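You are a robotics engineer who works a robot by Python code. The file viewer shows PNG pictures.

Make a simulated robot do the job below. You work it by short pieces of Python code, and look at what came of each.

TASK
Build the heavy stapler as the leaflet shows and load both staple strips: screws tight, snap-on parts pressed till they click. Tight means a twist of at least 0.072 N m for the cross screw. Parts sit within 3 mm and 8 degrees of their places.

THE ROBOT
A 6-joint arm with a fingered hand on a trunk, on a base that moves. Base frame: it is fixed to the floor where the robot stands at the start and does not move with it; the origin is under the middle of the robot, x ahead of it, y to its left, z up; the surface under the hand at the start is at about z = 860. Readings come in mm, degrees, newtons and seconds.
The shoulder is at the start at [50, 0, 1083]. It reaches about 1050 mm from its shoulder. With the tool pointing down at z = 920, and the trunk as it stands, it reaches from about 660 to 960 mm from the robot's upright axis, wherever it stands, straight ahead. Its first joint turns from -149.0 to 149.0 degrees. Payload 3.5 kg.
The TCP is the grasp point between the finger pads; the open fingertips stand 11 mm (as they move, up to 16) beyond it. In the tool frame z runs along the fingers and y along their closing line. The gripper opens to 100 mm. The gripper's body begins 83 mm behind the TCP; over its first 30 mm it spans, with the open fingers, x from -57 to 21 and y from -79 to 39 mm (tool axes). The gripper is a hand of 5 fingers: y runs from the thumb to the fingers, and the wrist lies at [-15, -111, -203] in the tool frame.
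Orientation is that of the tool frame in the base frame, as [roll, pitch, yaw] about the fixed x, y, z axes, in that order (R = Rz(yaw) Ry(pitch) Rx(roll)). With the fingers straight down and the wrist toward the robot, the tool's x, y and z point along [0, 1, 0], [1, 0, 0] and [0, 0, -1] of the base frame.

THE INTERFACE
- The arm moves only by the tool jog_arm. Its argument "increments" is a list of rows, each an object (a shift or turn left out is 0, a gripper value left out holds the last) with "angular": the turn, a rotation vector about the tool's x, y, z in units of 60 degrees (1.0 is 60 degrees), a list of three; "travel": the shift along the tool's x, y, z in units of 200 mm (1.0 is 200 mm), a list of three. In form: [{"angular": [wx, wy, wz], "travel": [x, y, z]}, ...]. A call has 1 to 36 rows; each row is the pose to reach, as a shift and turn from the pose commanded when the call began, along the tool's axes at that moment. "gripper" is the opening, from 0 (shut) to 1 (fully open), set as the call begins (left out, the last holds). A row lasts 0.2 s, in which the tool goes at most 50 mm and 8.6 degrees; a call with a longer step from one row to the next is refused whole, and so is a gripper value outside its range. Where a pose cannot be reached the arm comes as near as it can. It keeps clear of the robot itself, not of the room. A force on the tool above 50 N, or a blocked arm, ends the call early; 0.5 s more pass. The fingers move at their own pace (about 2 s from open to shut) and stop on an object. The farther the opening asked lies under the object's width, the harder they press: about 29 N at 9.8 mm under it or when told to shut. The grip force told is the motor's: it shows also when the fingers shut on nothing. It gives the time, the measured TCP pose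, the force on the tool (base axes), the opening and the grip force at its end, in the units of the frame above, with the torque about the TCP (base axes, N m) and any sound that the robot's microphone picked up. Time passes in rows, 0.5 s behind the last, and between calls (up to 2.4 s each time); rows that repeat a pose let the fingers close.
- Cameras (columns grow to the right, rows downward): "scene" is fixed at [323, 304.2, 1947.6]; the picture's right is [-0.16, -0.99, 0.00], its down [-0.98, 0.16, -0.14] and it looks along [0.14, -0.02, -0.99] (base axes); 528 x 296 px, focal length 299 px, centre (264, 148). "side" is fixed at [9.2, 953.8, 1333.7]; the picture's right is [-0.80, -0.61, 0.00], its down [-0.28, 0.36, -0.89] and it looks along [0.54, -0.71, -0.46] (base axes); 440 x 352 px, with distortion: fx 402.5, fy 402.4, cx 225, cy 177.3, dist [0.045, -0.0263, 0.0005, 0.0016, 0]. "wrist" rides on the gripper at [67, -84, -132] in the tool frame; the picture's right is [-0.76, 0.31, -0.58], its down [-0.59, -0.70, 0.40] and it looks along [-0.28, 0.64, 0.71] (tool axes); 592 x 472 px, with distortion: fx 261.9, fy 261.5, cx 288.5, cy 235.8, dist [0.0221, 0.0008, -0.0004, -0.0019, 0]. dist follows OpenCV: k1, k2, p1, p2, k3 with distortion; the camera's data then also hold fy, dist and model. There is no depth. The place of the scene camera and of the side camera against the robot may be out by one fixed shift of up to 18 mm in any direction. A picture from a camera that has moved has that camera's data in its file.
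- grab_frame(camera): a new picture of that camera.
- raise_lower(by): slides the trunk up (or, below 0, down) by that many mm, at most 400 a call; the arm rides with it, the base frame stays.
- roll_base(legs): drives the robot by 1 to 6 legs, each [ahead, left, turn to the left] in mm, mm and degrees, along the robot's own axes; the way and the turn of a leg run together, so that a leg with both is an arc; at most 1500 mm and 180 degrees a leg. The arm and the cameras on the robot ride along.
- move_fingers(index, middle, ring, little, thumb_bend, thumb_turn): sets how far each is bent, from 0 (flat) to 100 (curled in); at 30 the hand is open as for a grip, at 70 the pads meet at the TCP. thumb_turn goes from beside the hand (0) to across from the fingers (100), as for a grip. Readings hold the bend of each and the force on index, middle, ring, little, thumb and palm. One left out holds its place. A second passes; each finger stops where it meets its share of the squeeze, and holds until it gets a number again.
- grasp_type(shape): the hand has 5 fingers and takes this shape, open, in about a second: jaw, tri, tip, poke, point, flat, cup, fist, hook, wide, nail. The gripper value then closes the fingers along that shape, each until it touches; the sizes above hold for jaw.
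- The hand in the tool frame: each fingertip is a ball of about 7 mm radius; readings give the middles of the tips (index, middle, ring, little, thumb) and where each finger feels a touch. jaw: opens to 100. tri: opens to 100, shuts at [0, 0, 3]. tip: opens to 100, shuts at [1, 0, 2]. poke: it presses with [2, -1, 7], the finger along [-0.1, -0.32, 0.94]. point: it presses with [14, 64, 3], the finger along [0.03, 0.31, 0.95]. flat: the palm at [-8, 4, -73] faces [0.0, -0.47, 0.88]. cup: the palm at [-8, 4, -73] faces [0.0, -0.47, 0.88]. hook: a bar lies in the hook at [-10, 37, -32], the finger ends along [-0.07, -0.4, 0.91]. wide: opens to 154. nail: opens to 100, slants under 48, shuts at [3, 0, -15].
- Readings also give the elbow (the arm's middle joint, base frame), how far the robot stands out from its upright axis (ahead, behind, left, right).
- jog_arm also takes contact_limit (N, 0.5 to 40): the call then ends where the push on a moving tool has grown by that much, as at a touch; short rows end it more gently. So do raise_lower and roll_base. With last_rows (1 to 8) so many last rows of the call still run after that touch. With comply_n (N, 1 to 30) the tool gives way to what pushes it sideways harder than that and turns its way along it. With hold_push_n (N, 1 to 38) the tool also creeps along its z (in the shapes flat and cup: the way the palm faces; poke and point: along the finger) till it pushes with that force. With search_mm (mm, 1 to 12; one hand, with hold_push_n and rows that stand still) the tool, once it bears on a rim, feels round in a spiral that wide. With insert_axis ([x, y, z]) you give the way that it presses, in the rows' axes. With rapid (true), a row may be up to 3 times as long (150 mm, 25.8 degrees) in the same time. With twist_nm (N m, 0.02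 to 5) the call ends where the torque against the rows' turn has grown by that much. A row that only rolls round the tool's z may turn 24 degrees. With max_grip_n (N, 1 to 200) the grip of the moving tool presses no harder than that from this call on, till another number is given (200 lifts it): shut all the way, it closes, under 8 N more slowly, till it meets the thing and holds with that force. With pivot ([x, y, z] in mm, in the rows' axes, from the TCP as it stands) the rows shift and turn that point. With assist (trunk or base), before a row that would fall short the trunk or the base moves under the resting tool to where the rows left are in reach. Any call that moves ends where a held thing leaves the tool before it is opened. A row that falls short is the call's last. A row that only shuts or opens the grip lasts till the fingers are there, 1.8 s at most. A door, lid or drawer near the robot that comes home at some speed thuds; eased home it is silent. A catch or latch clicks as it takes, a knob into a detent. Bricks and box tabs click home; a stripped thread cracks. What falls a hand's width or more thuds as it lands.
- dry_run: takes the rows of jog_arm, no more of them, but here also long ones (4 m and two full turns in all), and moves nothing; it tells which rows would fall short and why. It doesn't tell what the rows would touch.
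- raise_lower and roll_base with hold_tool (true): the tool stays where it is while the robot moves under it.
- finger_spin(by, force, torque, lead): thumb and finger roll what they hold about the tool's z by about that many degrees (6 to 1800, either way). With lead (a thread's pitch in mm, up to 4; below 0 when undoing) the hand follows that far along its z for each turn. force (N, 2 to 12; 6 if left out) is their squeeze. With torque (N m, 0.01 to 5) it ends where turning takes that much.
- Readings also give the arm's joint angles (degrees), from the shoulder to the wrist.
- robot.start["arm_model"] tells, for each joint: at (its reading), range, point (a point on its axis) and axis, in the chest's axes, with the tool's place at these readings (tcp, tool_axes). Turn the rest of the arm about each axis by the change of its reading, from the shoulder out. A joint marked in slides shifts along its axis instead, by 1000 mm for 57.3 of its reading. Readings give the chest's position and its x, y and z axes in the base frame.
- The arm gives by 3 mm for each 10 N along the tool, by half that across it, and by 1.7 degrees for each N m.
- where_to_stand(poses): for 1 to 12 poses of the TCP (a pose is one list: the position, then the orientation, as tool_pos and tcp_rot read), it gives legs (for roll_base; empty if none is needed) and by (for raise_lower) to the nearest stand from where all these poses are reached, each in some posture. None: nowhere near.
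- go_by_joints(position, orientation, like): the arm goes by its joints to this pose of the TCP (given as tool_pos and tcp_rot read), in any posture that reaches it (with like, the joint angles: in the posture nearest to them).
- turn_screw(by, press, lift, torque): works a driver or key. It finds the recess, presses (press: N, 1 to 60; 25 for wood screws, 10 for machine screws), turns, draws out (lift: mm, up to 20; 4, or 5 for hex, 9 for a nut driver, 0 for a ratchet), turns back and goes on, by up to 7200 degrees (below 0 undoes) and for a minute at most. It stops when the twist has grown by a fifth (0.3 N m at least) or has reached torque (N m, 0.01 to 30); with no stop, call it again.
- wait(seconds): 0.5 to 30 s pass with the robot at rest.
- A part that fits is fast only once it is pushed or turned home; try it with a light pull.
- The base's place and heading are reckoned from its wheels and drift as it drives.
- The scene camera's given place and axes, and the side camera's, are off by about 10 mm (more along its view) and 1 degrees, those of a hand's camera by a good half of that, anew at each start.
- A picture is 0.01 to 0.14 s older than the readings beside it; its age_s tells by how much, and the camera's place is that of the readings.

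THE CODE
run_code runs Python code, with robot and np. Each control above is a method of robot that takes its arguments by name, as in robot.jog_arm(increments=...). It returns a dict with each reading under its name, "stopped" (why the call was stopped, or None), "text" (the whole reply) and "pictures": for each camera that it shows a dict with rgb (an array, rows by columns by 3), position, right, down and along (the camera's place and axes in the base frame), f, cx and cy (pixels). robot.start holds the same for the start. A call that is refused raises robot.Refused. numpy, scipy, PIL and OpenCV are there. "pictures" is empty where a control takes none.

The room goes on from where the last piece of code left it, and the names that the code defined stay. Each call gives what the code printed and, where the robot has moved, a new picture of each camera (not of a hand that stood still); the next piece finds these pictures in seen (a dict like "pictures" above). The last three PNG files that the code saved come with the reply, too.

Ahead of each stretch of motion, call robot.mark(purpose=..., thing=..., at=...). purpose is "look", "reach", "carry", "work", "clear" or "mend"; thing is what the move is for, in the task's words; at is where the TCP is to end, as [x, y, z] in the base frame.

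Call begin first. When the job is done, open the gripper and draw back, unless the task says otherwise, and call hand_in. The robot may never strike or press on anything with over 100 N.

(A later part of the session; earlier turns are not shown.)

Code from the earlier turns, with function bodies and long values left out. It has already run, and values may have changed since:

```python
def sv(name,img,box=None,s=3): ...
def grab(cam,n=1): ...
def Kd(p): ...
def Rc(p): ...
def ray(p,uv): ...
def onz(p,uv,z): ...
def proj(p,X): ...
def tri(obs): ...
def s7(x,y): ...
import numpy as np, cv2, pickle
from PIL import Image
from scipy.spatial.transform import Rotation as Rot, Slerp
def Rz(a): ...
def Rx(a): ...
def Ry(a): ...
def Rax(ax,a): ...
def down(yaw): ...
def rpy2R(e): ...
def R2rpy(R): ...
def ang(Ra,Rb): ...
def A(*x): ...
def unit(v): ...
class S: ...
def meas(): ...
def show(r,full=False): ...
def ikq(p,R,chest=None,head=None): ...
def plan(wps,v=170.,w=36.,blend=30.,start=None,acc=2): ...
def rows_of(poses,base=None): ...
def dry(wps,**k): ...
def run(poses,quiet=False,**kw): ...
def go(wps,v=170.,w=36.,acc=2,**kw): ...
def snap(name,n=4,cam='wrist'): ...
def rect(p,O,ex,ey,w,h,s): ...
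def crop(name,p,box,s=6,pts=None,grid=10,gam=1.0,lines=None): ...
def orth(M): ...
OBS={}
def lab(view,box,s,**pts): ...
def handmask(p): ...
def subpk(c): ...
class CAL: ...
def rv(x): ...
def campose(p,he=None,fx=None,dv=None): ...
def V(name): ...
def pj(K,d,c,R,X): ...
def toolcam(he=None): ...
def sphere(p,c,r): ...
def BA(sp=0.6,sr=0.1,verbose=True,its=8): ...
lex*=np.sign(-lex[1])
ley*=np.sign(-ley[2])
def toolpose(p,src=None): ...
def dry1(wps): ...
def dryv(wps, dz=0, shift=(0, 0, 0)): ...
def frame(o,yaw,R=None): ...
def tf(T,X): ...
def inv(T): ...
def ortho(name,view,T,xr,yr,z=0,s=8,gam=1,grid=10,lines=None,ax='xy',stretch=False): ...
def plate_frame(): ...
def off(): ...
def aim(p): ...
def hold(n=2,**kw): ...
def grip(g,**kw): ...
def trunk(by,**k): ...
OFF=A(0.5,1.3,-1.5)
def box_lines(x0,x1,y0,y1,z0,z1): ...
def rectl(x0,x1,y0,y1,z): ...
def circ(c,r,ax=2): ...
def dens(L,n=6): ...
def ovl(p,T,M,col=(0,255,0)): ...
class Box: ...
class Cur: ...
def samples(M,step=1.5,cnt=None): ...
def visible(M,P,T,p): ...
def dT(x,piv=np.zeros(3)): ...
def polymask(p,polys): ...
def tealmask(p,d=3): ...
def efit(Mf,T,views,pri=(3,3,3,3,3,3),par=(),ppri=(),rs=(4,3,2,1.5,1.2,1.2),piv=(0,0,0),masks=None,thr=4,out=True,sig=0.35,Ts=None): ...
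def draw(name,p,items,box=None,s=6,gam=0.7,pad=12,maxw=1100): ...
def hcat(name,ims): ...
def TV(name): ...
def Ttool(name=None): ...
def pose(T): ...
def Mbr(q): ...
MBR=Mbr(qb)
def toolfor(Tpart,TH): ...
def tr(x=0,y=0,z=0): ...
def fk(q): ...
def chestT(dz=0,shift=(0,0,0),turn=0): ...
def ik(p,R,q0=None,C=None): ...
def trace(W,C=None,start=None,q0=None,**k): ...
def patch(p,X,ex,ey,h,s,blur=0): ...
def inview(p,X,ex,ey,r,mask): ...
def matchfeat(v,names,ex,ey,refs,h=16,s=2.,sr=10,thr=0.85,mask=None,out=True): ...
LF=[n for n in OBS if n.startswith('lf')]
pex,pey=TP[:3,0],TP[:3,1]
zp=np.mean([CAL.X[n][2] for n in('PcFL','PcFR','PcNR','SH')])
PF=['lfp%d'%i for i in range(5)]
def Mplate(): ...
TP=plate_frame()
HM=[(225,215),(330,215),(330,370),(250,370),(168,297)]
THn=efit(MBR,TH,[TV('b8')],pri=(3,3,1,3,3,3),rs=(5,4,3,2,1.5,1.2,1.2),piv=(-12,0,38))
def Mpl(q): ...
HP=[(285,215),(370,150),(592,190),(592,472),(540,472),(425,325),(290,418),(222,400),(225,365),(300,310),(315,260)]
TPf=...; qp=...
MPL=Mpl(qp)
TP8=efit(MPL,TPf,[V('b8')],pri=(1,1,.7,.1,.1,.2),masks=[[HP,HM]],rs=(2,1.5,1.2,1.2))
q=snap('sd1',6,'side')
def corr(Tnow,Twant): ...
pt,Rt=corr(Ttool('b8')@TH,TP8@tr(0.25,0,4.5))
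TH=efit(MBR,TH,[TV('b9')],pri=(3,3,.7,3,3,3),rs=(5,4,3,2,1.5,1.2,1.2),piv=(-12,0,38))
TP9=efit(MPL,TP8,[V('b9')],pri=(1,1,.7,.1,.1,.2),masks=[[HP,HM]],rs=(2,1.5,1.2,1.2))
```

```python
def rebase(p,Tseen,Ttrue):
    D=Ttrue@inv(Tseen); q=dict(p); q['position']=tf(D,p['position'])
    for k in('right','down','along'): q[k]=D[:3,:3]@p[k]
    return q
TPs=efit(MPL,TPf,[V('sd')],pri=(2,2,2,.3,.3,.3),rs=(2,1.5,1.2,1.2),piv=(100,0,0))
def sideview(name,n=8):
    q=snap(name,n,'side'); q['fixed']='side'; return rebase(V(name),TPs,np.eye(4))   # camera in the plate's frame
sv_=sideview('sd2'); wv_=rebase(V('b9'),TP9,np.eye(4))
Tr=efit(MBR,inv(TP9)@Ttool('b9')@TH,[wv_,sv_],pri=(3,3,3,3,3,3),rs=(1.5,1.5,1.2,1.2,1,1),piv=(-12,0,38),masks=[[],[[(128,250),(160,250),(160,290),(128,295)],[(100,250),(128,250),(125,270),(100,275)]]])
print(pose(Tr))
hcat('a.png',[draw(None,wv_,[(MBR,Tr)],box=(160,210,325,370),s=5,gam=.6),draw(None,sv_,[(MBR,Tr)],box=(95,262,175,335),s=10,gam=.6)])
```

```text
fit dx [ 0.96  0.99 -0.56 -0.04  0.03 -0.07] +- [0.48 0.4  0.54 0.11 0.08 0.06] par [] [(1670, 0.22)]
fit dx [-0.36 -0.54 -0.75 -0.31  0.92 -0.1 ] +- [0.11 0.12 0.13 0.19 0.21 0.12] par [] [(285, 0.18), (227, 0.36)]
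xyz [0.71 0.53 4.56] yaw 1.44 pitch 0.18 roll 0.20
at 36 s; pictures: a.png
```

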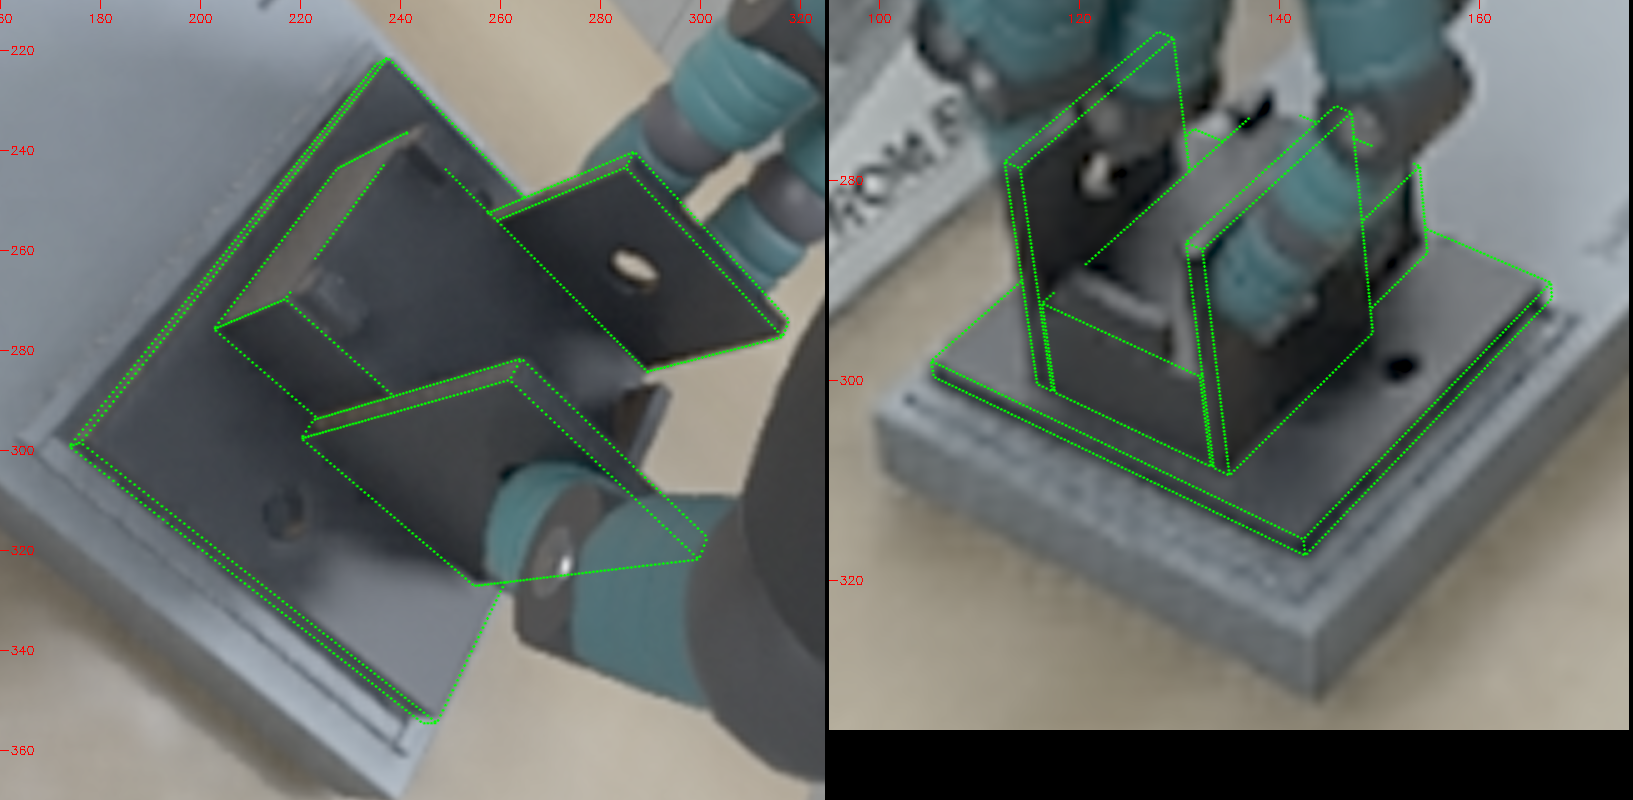

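```python
pt,Rt=corr(TP9@Tr,TP9@tr(0.25,0,3.8))
ps=[(pt,Rt),(pt,Rt)]+[(pt-A(0,0,d),Rt) for d in (1,2,3,4,5,6)]
r=run(ps,contact_limit=4)
p=snap('b10',6)
TP10=efit(MPL,TP9,[V('b10')],pri=(1,1,.7,.1,.1,.2),masks=[[HP,HM]],rs=(2,1.5,1.2,1.2))
sv_=sideview('sd3'); wv_=rebase(V('b10'),TP10,np.eye(4))
SMK=[[(128,250),(160,250),(160,290),(128,295)],[(100,250),(128,250),(125,270),(100,275)]]
Tr=efit(MBR,inv(TP10)@Ttool('b10')@inv(Ttool('b9'))@TP9@Tr,[wv_,sv_],pri=(3,3,3,3,3,3),rs=(3,2,1.5,1.2,1.2,1,1),piv=(-12,0,38),masks=[[],SMK])
print(pose(Tr))
hcat('a.png',[draw(None,wv_,[(MBR,Tr)],box=(160,210,325,370),s=5,gam=.6),crop(None,sv_,(95,262,175,335),s=10,gam=.6)])
```

```text
t 37.4 pos [387.3, 660.6, 920.1] rot [-179.4, 8.8, -79.0] F [0.2, -0.3, -0.3] T [0.02, 0.03, 0.02] w 29.3 gf 21.9 stop stopped in row 7: the force on the tool changed by as much as was asked; the commanded pose now lies on the row's line, as far along as the tool got
    touch: [[9.4, 19.9, 3.8], [-9.9, 19.0, 4.3], -, -, [-1.4, -17.9, 2.2]] | joints allow a turn about the tool's z of: [280.0, -10.0] | stopped in row 7: the force on the tool changed by as much as was asked; the commanded pose now lies on the row's line, as far along as the tool got
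    meas-cmd [0. 0. 0.] [ 0.15 -0.1  -0.04] q [-56.0, 86.0, 0.0, 18.5, 31.9, -106.0, -134.5] chest z 1179.4
fit dx [-0.12 -0.09 -1.15  0.04  0.    0.01] +- [0.25 0.18 0.35 0.1  0.09 0.1 ] par [] [(152, 0.12)]
fit dx [-0.98 -0.98 -1.35 -0.3   1.22  0.03] +- [0.13 0.11 0.1  0.18 0.27 0.16] par [] [(222, 0.2), (235, 0.17)]
xyz [-1.16 -0.29  2.53] yaw -0.09 pitch 1.33 roll -0.19
at 37 s; pictures: scene, wrist, side, a.png
```

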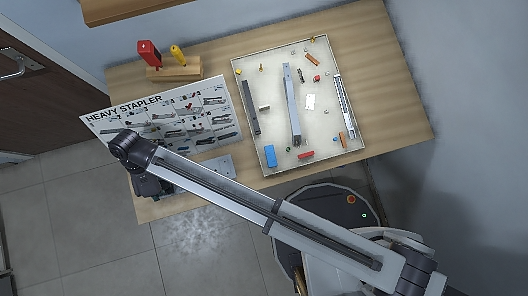

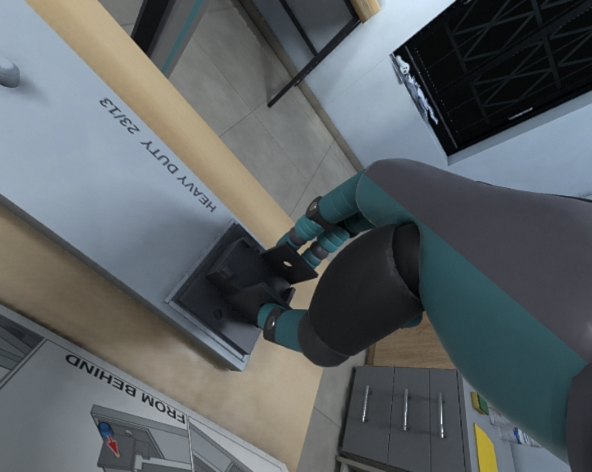

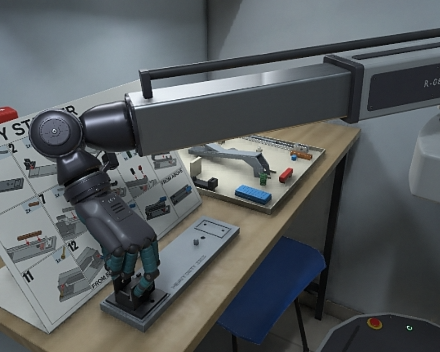

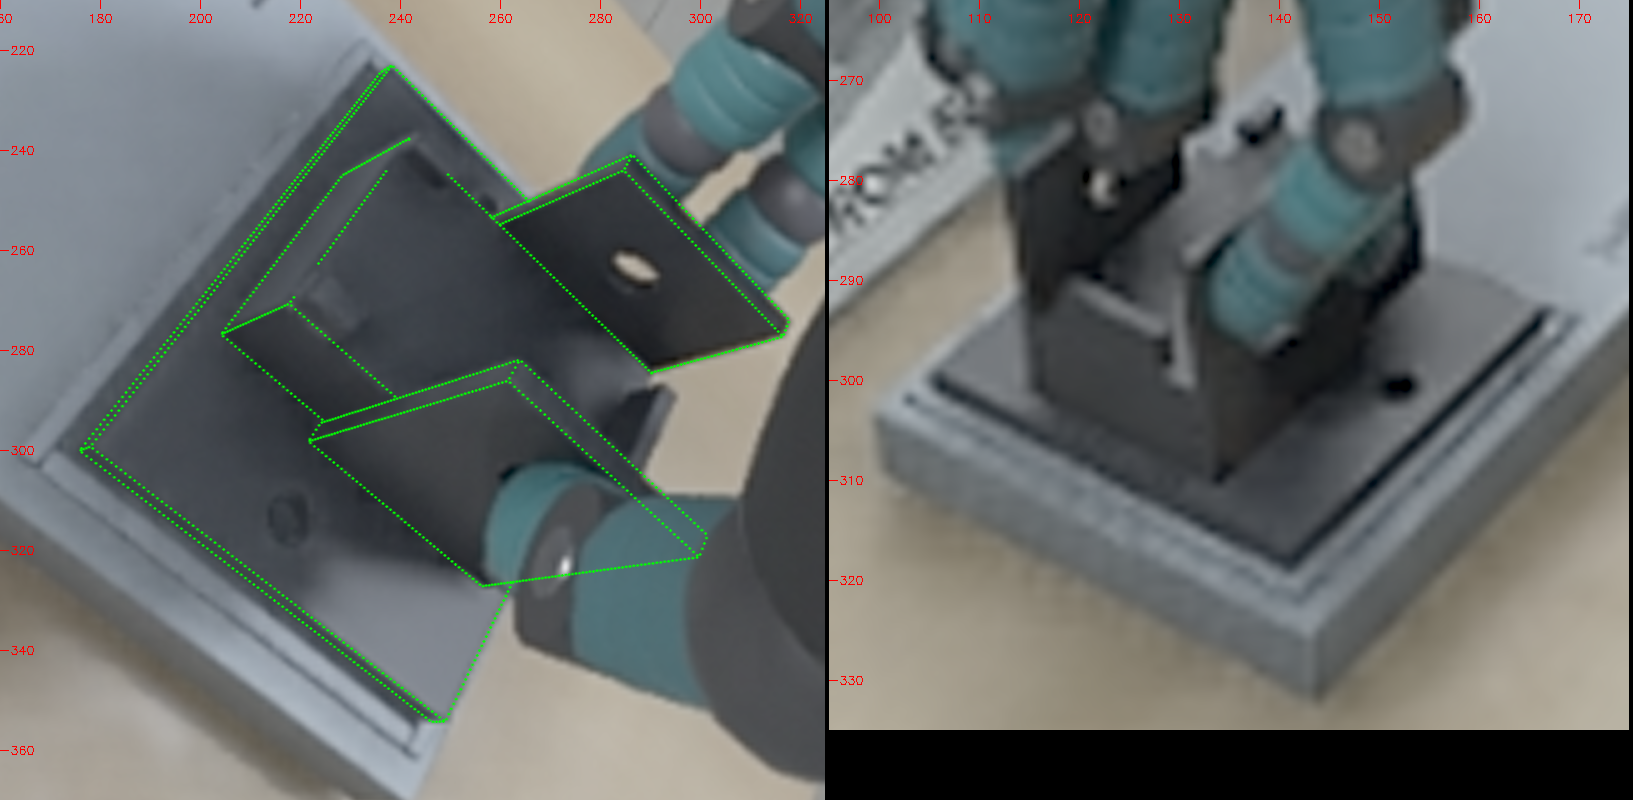

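```python
def run(poses,quiet=False,**kw):
    while poses:
        ch,poses=poses[:36],poses[36:]
        r=robot.jog_arm(increments=rows_of(ch),**kw); S.last=r; kw.pop('gripper',None)
        soft=any(k in kw for k in('hold_push_n','comply_n','search_mm'))
        if r['stopped'] or soft:
            S.cp,S.cR=meas()[0]-OFF,(ch[-1][1] if ang(ch[-1][1],meas()[1])<0.7 else meas()[1])
            if r['stopped']: break
        else: S.cp,S.cR=ch[-1]
    if not quiet:
        show(r); print('    meas-cmd',meas()[0]-S.cp,np.degrees(Rot.from_matrix(meas()[1]@S.cR.T).as_rotvec()),'q',r['joint angles'],'chest z',r['chest position'][2])
    return r
S.cp=S.cp-OFF
pt=S.cp+TP[:3,:3]@A(1.3,0.3,0)
r=run([(pt,S.cR)]*2+[(pt-A(0,0,d),S.cR) for d in (0.8,1.6,2.4,3.2,4,4.8)],contact_limit=5)
def chk(vn,sn,Tr,prev):
    global TPl
    snap(vn,6); TPl=efit(MPL,TP9,[V(vn)],pri=(1,1,.7,.1,.1,.2),masks=[[HP,HM]],rs=(2,1.5,1.2,1.2),out=False)
    sv_=sideview(sn); wv_=rebase(V(vn),TPl,np.eye(4))
    Tr=efit(MBR,Tr,[wv_,sv_],pri=(3,3,3,3,3,3),rs=(3,2,1.5,1.2,1.2,1,1),piv=(-12,0,38),masks=[[],SMK]); print(pose(Tr))
    hcat('a.png',[draw(None,wv_,[(MBR,Tr)],box=(160,210,325,370),s=5,gam=.6),crop(None,sv_,(95,262,175,335),s=10,gam=.6)]); return Tr
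Tr=chk('b11','sd4',tr(0,0,0.5),'b10')
```

```text
t 39.4 pos [387.6, 659.0, 918.0] rot [-179.3, 8.8, -79.0] F [-0.1, 0.1, -0.8] T [0.0, 0.02, -0.01] w 30.1 gf 21.6 stop stopped in row 7: the force on the tool changed by as much as was asked; the commanded pose now lies on the row's line, as far along as the tool got
    touch: [[8.0, 20.1, 3.7], [-10.2, 19.2, 3.8], -, -, [-0.9, -18.9, 3.4]] | joints allow a turn about the tool's z of: [290.0, -10.0] | stopped in row 7: the force on the tool changed by as much as was asked; the commanded pose now lies on the row's line, as far along as the tool got
    meas-cmd [ 0.5  1.3 -1.5] [ 0.17 -0.2  -0.06] q [-55.9, 86.0, 0.0, 18.4, 31.8, -106.0, -134.6] chest z 1179.4
fit dx [ 0.37  0.36  1.47  0.15  0.51 -0.29] +- [0.15 0.1  0.12 0.2  0.31 0.16] par [] [(209, 0.19), (245, 0.22)]
xyz [0.03 0.4  1.87] yaw -0.29 pitch 0.51 roll 0.15
at 39 s; pictures: scene, wrist, side, a.png
```

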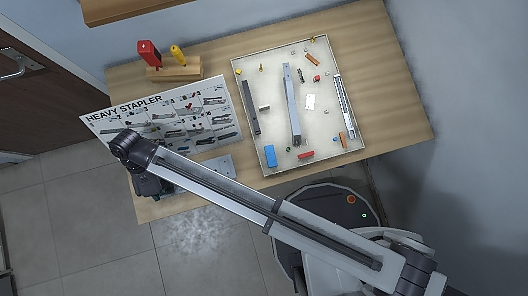

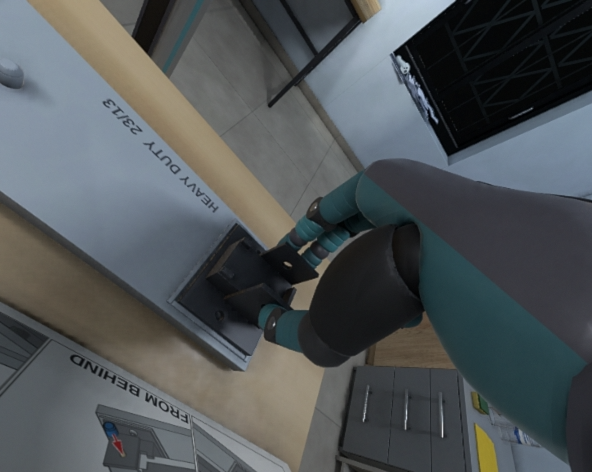

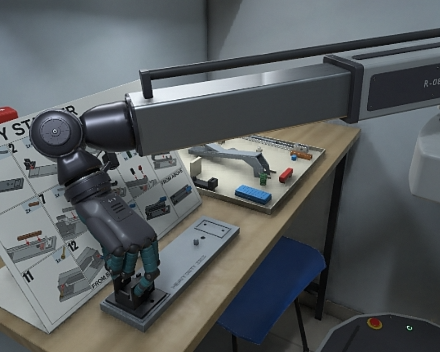

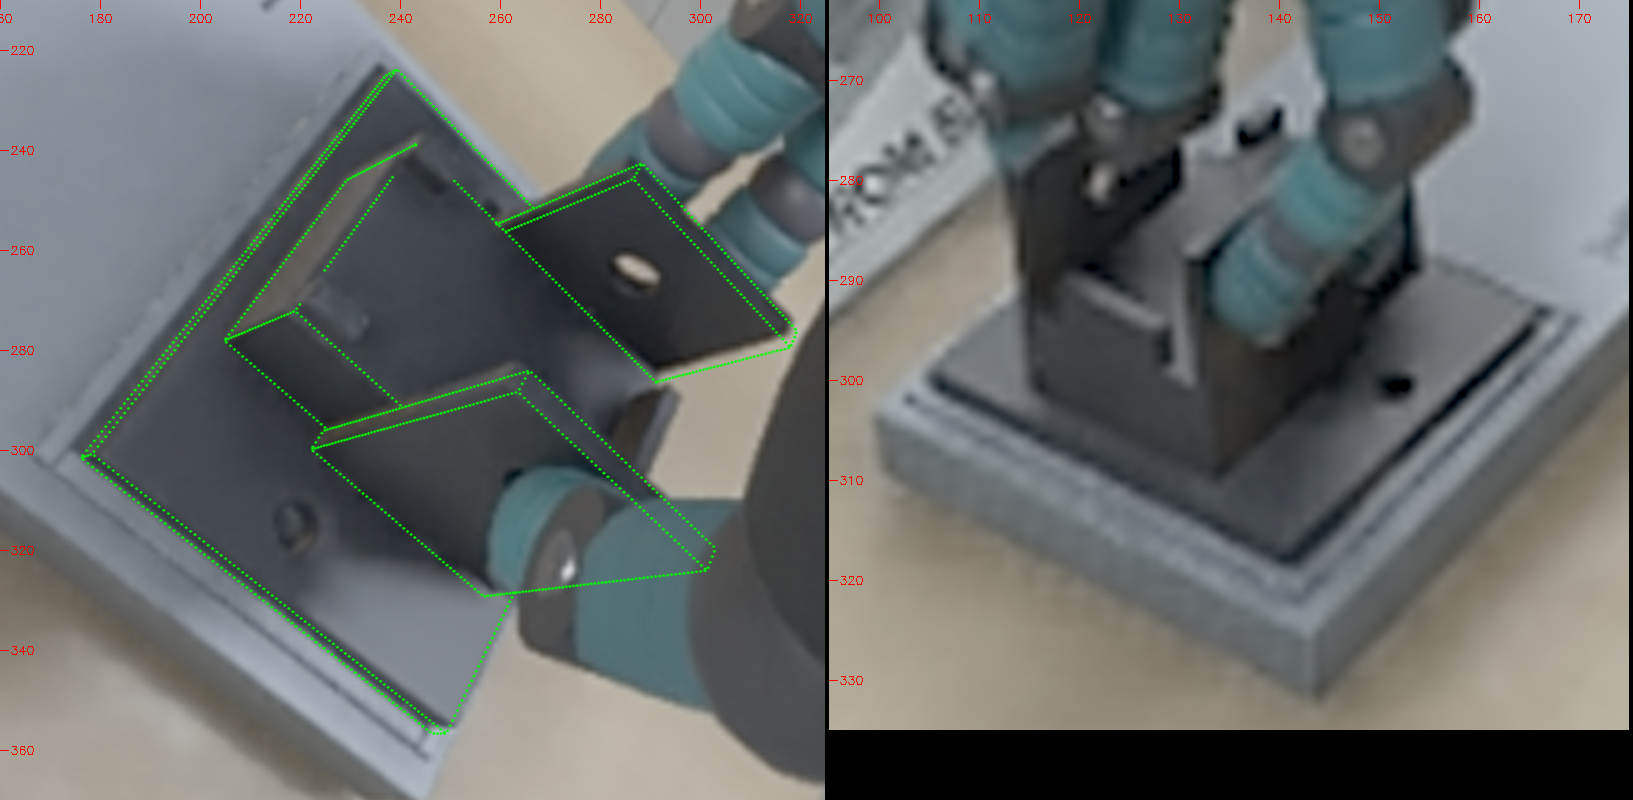

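```python
for v in('b9','b10','b11'): matchfeat(v,PF,pex,pey,['b8'],h=16,s=3.,sr=10,thr=0.8)
for v in('b8','b9','b10','b11'): matchfeat(v,LF,lex,ley,['b7','l3','l2'],h=12,sr=8,thr=0.8)
BA(sp=0.6,sr=0.08,verbose=False); print({v:CAL.dv[v] for v in('b8','b9','b10','b11')})
TPf=efit(MPL,TPf,[V(v) for v in('l1','l2','l3','b7','b8')],pri=(1,1,1,.05,.05,.3),masks=[[HP],[HP],[HP],[HP,HM],[HP,HM]],rs=(2,1.5,1.2,1.2)); print(pose(TPf))
TPs=efit(MPL,TPf,[V('sd')],pri=(2,2,2,.3,.3,.3),rs=(2,1.5,1.2,1.2),piv=(100,0,0))
for vn,sn in(('b9','sd2'),('b10','sd3'),('b11','sd4')):
    TPl=efit(MPL,TPf,[V(vn)],pri=(.5,.5,.5,.05,.05,.1),masks=[[HP,HM]],rs=(2,1.5,1.2,1.2))
    wv_=rebase(V(vn),TPl,np.eye(4)); sv_=rebase(V(sn),TPs,np.eye(4))
    T1=efit(MBR,inv(TPl)@Ttool(vn)@TH,[wv_],pri=(3,3,1,3,3,3),rs=(4,3,2,1.5,1.2,1.2),piv=(-12,0,38),out=False)
    T2=efit(MBR,T1,[wv_,sv_],pri=(3,3,3,3,3,3),rs=(1.5,1.5,1.2,1.2,1,1),piv=(-12,0,38),masks=[[],SMK]); print(vn,pose(T1),'|',pose(T2))
hcat('a.png',[draw(None,wv_,[(MBR,T2)],box=(160,210,325,370),s=5,gam=.6),draw(None,sv_,[(MBR,T2),(MPL,np.eye(4))],box=(95,262,175,335),s=10,gam=.6)])
```

```text
b9 matched 4 [ 1.   -0.42]
b10 matched 4 [1.06 0.57]
b11 matched 4 [1.28 1.03]
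b8 matched 4 [-2.82 -1.03]
b9 matched 1 [-2.12 -1.49]
b10 matched 1 [-1.51 -3.68]
b11 matched 1 [-1.05 -2.48]
mix cost 232.1 he [-0.81 -0.78  2.04 -0.15 -0.46  0.1 ] +- [0.28 0.41 0.69 0.11 0.06 0.06] tips [ 0.76  1.77  0.51  1.06  0.37  0.82  0.41  0.76 -0.27  0.8   0.38 -0.02]
{'b8': array([ 0.42, -1.43, -1.18, -0.  ,  0.05, -0.09]), 'b9': array([ 0.24, -0.09, -0.82,  0.01,  0.01, -0.11]), 'b10': array([-0.9 , -0.17, -0.98,  0.03,  0.01, -0.08]), 'b11': array([-0.34,  0.37,  0.24,  0.  ,  0.04, -0.12])}
fit dx [-0.36  0.21  0.37  0.1   0.08  0.02] +- [0.03 0.02 0.08 0.04 0.03 0.01] par [] [(355, 0.34), (476, 0.21), (1014, 0.3), (116, 0.27), (419, 0.34)]
xyz [388.34 647.58 877.42] yaw -83.37 pitch -0.06 roll 0.20
fit dx [ 1.54  1.72 -0.82 -0.17 -0.12 -0.11] +- [0.48 0.4  0.54 0.11 0.08 0.06] par [] [(1688, 0.22)]
fit dx [-0.07 -0.54 -1.54  0.02  0.03 -0.14] +- [0.35 0.07 0.18 0.05 0.05 0.04] par [] [(327, 0.16)]
fit dx [-0.17 -0.31 -0.42 -0.08  0.08 -0.01] +- [0.1  0.12 0.13 0.17 0.22 0.12] par [] [(284, 0.17), (137, 0.23)]
b9 xyz [2.59 1.12 5.27] yaw 1.37 pitch 0.17 roll 0.32 | xyz [2.37 0.75 4.83] yaw 1.36 pitch 0.25 roll 0.24
fit dx [-0.15 -0.42 -1.46  0.02  0.02 -0.16] +- [0.24 0.07 0.18 0.05 0.05 0.04] par [] [(314, 0.16)]
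fit dx [ 0.11 -0.05 -0.18  0.14 -0.56 -0.09] +- [0.21 0.12 0.19 0.21 0.37 0.2 ] par [] [(193, 0.22), (116, 0.3)]
b10 xyz [3.26 1.58 4.99] yaw 0.67 pitch -0.93 roll 0.44 | xyz [3.74 1.6  4.94] yaw 0.57 pitch -1.49 roll 0.58
fit dx [-0.07 -0.42 -1.53  0.02  0.02 -0.19] +- [0.29 0.07 0.18 0.05 0.05 0.04] par [] [(299, 0.15)]
fit dx [ 0.08  0.   -0.11 -0.09  0.23 -0.04] +- [0.13 0.1  0.14 0.2  0.26 0.12] par [] [(227, 0.17), (157, 0.23)]
b11 xyz [3.45 0.55 2.19] yaw -0.13 pitch -0.62 roll 0.24 | xyz [3.38 0.48 2.03] yaw -0.16 pitch -0.38 roll 0.15
at 39 s; pictures: a.png
```

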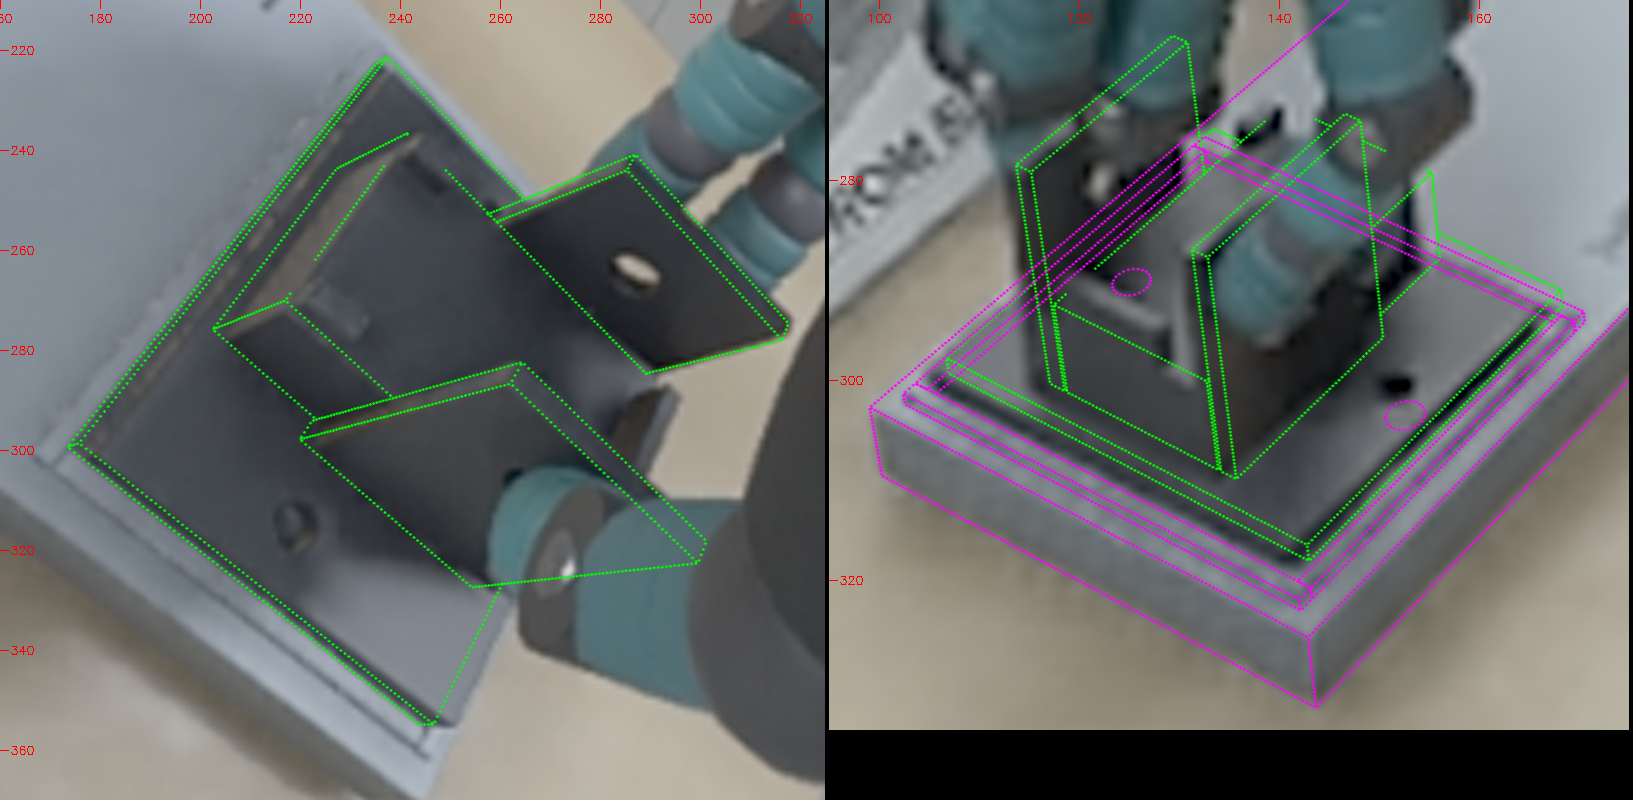

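```python
for v in('b8','b9','b10','b11'):
    for n in LF: OBS[n].pop(v,None)
BA(sp=0.6,sr=0.08,verbose=False); print({v:CAL.dv[v] for v in('b7','b8','b9','b10','b11')})
TPf=efit(MPL,TPf,[V(v) for v in('l1','l2','l3')],pri=(1,1,1,.05,.05,.3),masks=[[HP],[HP],[HP]],rs=(2,1.5,1.2,1.2)); print(pose(TPf))
R2=lambda x0,x1,y0,y1:[(x0,y0),(x1,y0),(x1,y1),(x0,y1),(x0,y0)]
a=ortho(None,'b11',TPf,(-50,50),(-50,50),z=2.2,s=8,gam=.7,stretch=True,lines=[R2(-37.3,29.9,-39.5,39.5)])
b=ortho(None,'l3',TPf,(-50,50),(-50,50),z=2.2,s=8,gam=1,stretch=True,lines=[R2(-37.3,29.9,-39.5,39.5)])
hcat('a.png',[a,b])
a=ortho(None,'b11',TPf,(30,180),(-50,50),z=0,s=5.3,gam=1,stretch=True,lines=[R2(-40.5,247.7,-43.7,43.7)])
b=ortho(None,'b7',TPf,(30,180),(-50,50),z=0,s=5.3,gam=1,stretch=True,lines=[R2(-40.5,247.7,-43.7,43.7)])
c=ortho(None,'l3',TPf,(30,180),(-50,50),z=0,s=5.3,gam=1,stretch=True,lines=[R2(-40.5,247.7,-43.7,43.7)])
d=ortho(None,'l2',TPf,(30,180),(-50,50),z=0,s=5.3,gam=1,stretch=True,lines=[R2(-40.5,247.7,-43.7,43.7)])
Image.fromarray(np.vstack([np.hstack([a,b]),np.hstack([c,d])])).save('b.png')
```

```text
mix cost 169.6 he [-1.75 -1.67  2.49 -0.32 -0.44  0.  ] +- [0.3  0.48 0.68 0.12 0.06 0.06] tips [ 0.46  1.17  0.21  0.5   0.07  0.28  0.17  0.2  -0.59  0.11  0.07 -0.67]
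{'b7': array([-0.12, -0.17, -1.12,  0.11,  0.07, -0.19]), 'b8': array([ 0.54, -1.11, -0.45, -0.  , -0.01,  0.03]), 'b9': array([ 0.37,  0.29, -0.26,  0.01, -0.01,  0.  ]), 'b10': array([-0.59,  0.21, -0.28,  0.03,  0.01, -0.01]), 'b11': array([-0.35,  0.69,  0.69, -0.  ,  0.01,  0.01])}
fit dx [ 0.41 -0.13 -0.04 -0.01 -0.06 -0.06] +- [0.03 0.02 0.11 0.05 0.03 0.01] par [] [(438, 0.22), (500, 0.22), (950, 0.28)]
xyz [388.27 647.16 877.39] yaw -83.43 pitch -0.12 roll 0.19
at 39 s; pictures: a.png, b.png
```

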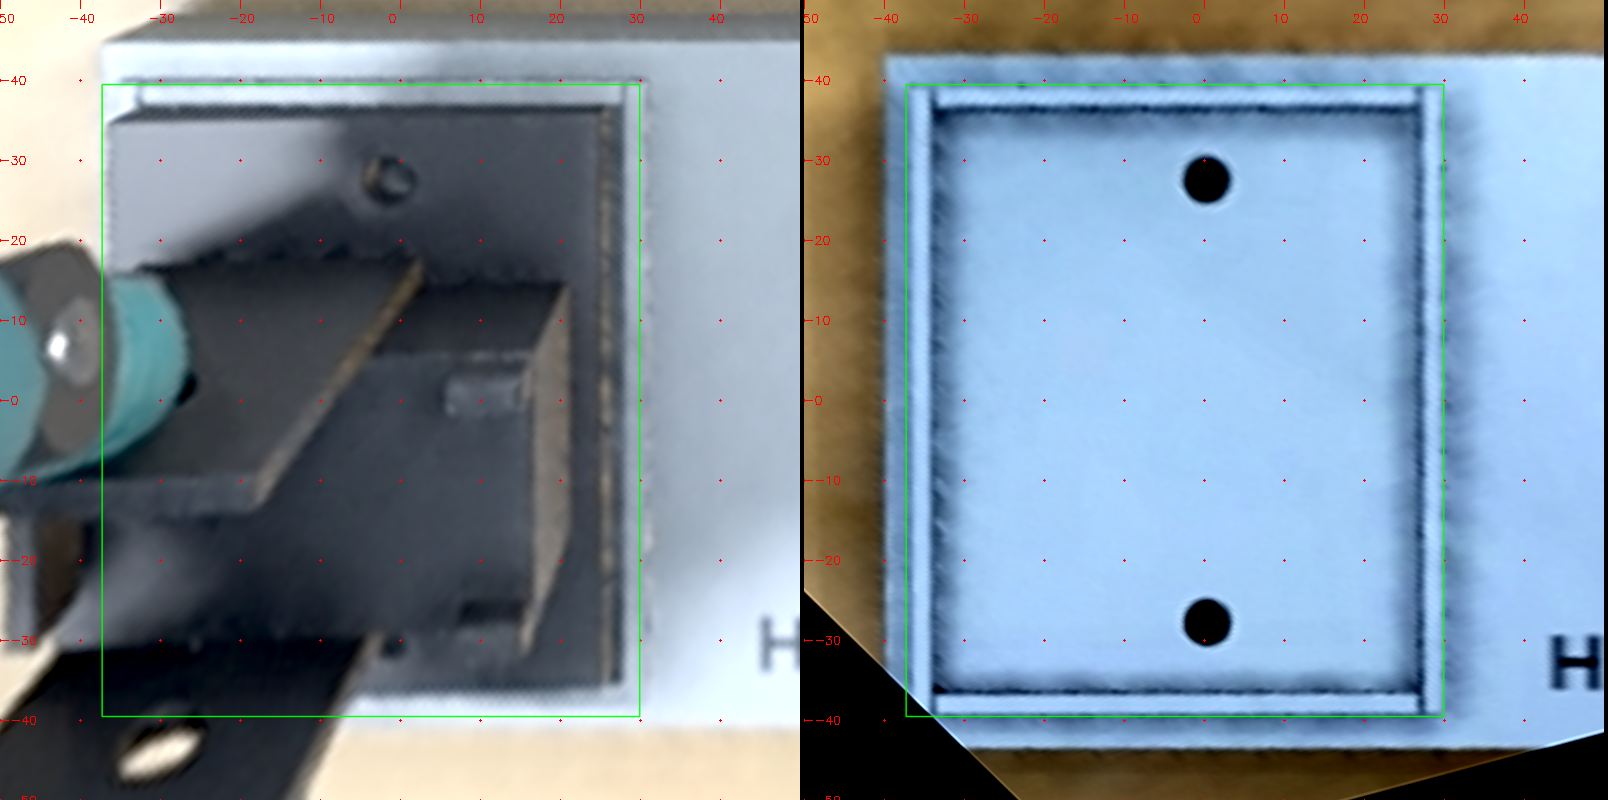

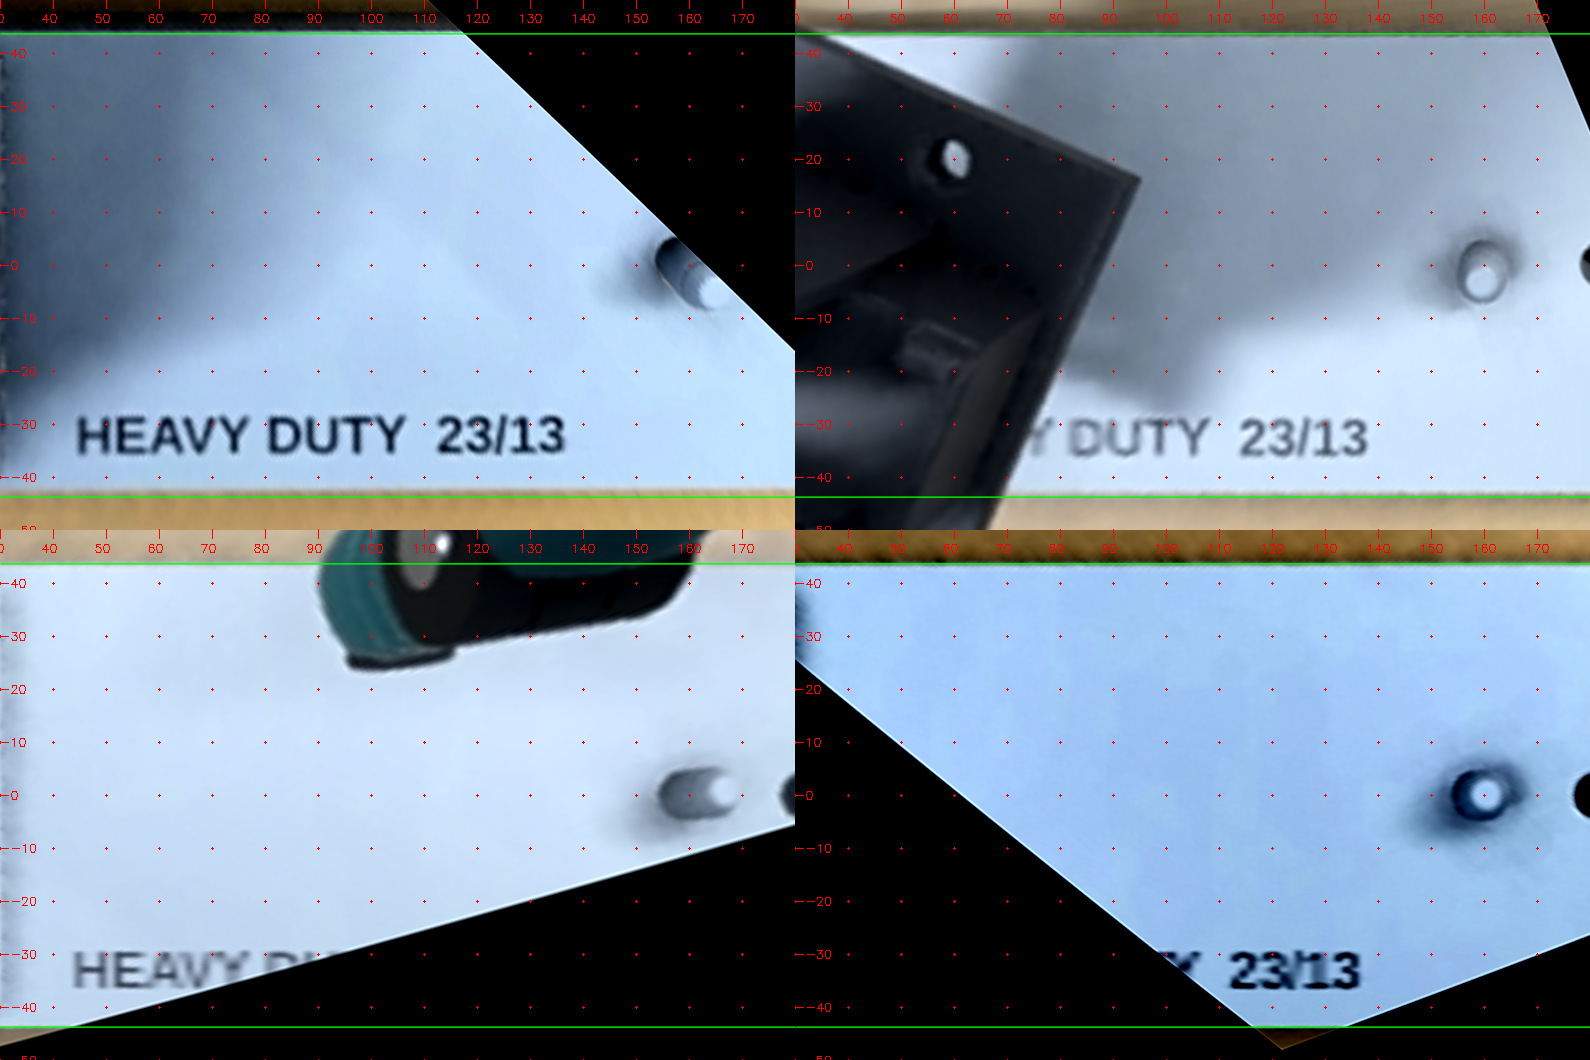

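```python
pt=S.cp+TP[:3,:3]@A(1.4,-0.2,0)
r=run([(S.cp+A(0,0,1.2),S.cR),(pt+A(0,0,1.2),S.cR),(pt+A(0,0,1.0),S.cR)]+[(pt-A(0,0,d),S.cR) for d in (0,0.8,1.6,2.4,3.2,4,4.8,5.6)],contact_limit=6)
snap('b12',6); sv_=sideview('sd5')
a=ortho(None,'b12',TPf,(-50,50),(-50,50),z=1,s=8,gam=.7,stretch=True,lines=[R2(-37.3,29.9,-39.5,39.5)])
hcat('a.png',[a,crop(None,sv_,(95,262,175,335),s=10,gam=.6)])
```

```text
t 42.1 pos [386.9, 658.8, 917.6] rot [-179.3, 8.7, -79.0] F [0.7, 2.1, 0.9] T [-0.04, 0.03, -0.06] w 30.1 gf 21.9 stop stopped in row 11: the force on the tool changed by as much as was asked; the commanded pose now lies on the row's line, as far along as the tool got
    touch: [[7.6, 20.3, 3.7], [-9.9, 18.5, 3.9], -, -, [-0.4, -18.8, 2.8]] | joints allow a turn about the tool's z of: [290.0, -10.0] | stopped in row 11: the force on the tool changed by as much as was asked; the commanded pose now lies on the row's line, as far along as the tool got
    meas-cmd [ 0.5  1.3 -1.5] [ 0.07 -0.21 -0.06] q [-55.9, 85.9, 0.0, 18.4, 31.8, -105.9, -134.6] chest z 1179.4
at 42 s; pictures: scene, wrist, side, a.png
```

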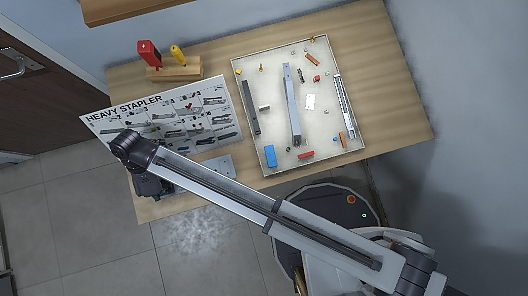

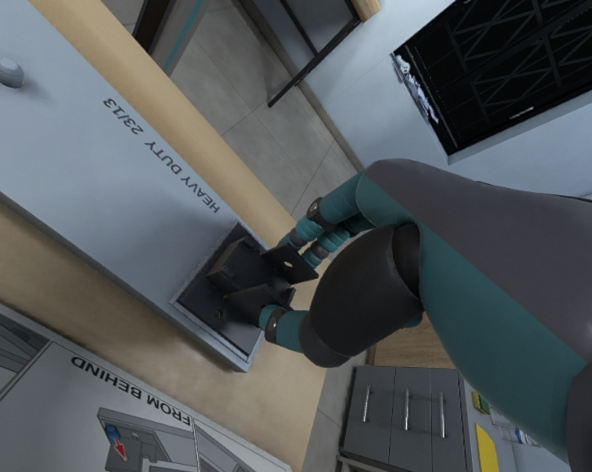

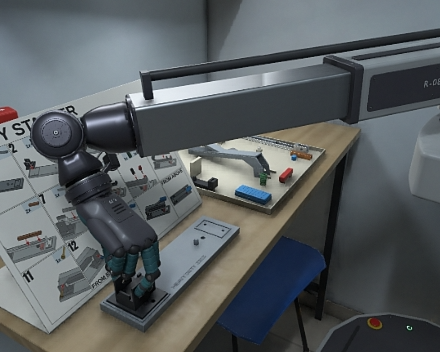

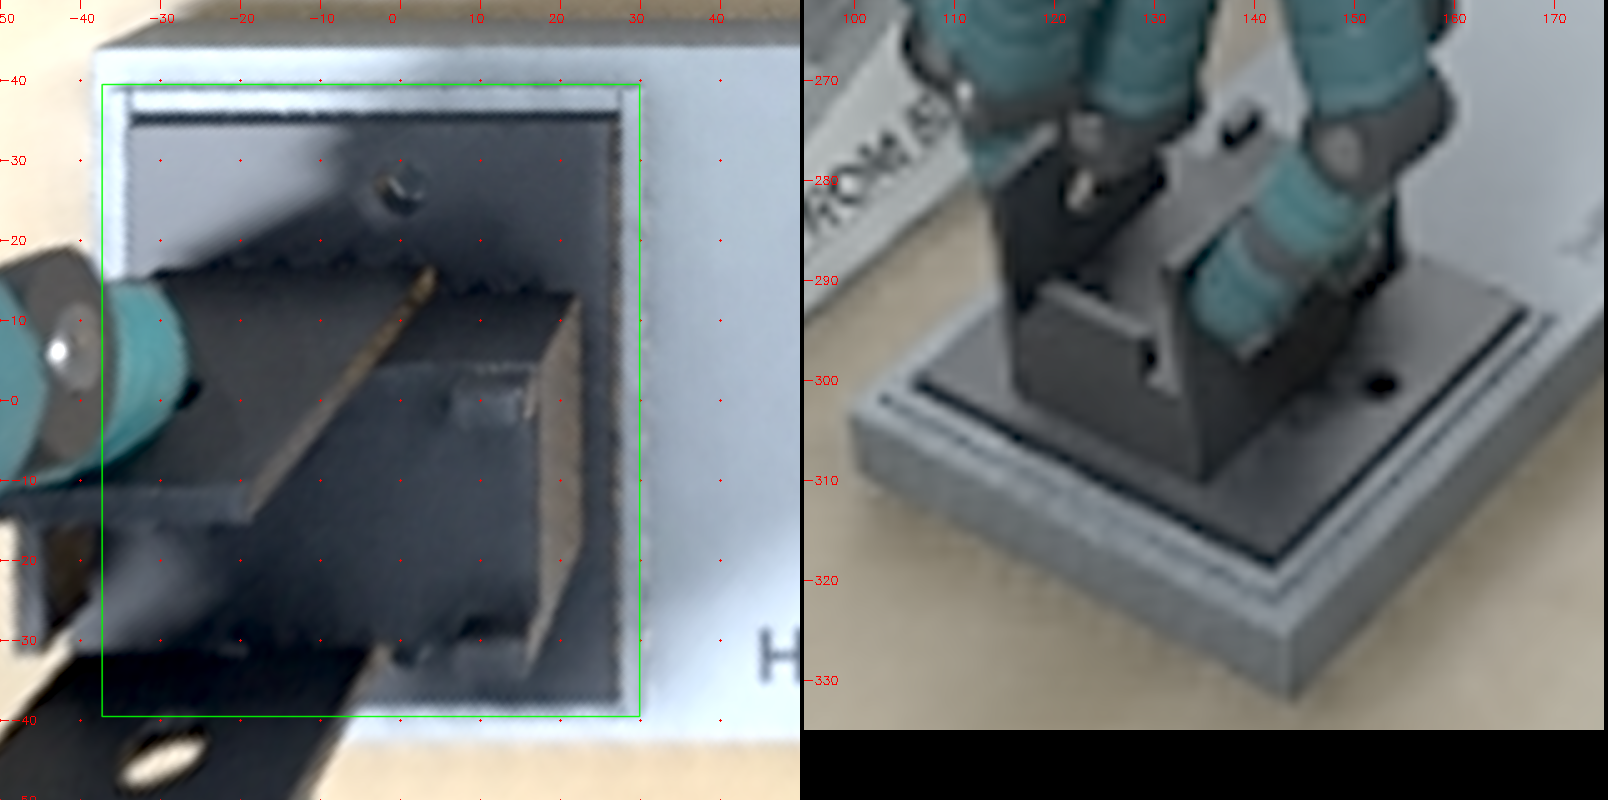

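```python
robot.mark(purpose='clear',thing='hinge bracket',at=[400,600,985])
r=grip(0.52)
r=go([(S.cp+A(0,0,35),None,70),(A(405,590,985),down(150))])
p=snap('b13',6)
a=ortho(None,'b13',TPf,(-50,50),(-50,50),z=1,s=8,gam=.7,stretch=True,lines=[R2(-37.3,29.9,-39.5,39.5)])
sv_=sideview('sd6')
hcat('a.png',[a,crop(None,sv_,(95,262,175,335),s=10,gam=.6)])
TT2=frame(A(607,77,866),-14)
a=ortho(None,'t2',TT2,(-45,45),(-35,35),z=2.5,s=7);b=ortho(None,'b6',TT2,(-45,45),(-35,35),z=2.5,s=7)
hcat('b.png',[a,b])
```

```text
t 43.6 pos [387.8, 659.8, 916.3] rot [-179.2, 8.7, -78.9] F [0.9, -0.4, 0.1] T [0.0, -0.01, -0.01] w 53.8 gf 0.1 stop None
    mean force: [-0.15, 0.58, 0.61] | joints allow a turn about the tool's z of: [290.0, -10.0]
    meas-cmd [ 1.4  2.3 -2.8] [ 0.09 -0.31  0.03] q [-55.8, 85.8, 0.0, 18.4, 31.7, -105.9, -134.7] chest z 1179.4
    tips [[9.2, 33.9, 3.8], [-9.1, 34.2, 4.3], [-23.4, -17.2, -42.4], [-32.7, -15.3, -50.8], [-0.3, -33.5, 2.8]] ff [0.0, 0.0, 0.1, 0.0, 0.1, 0.0]
t 46.4 pos [406.7, 592.9, 982.7] rot [179.9, -0.2, -120.1] F [-0.5, 0.1, 0.4] T [0.01, 0.0, 0.01] w 53.1 gf 0.1 stop None
    joints allow a turn about the tool's z of: [210.0, -30.0]
    meas-cmd [ 1.7  2.9 -2.3] [-0.12  0.19 -0.1 ] q [-49.8, 90.4, 0.0, 13.5, 36.8, -96.4, -97.7] chest z 1179.4
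at 46 s; pictures: scene, wrist, side, a.png, b.png
```

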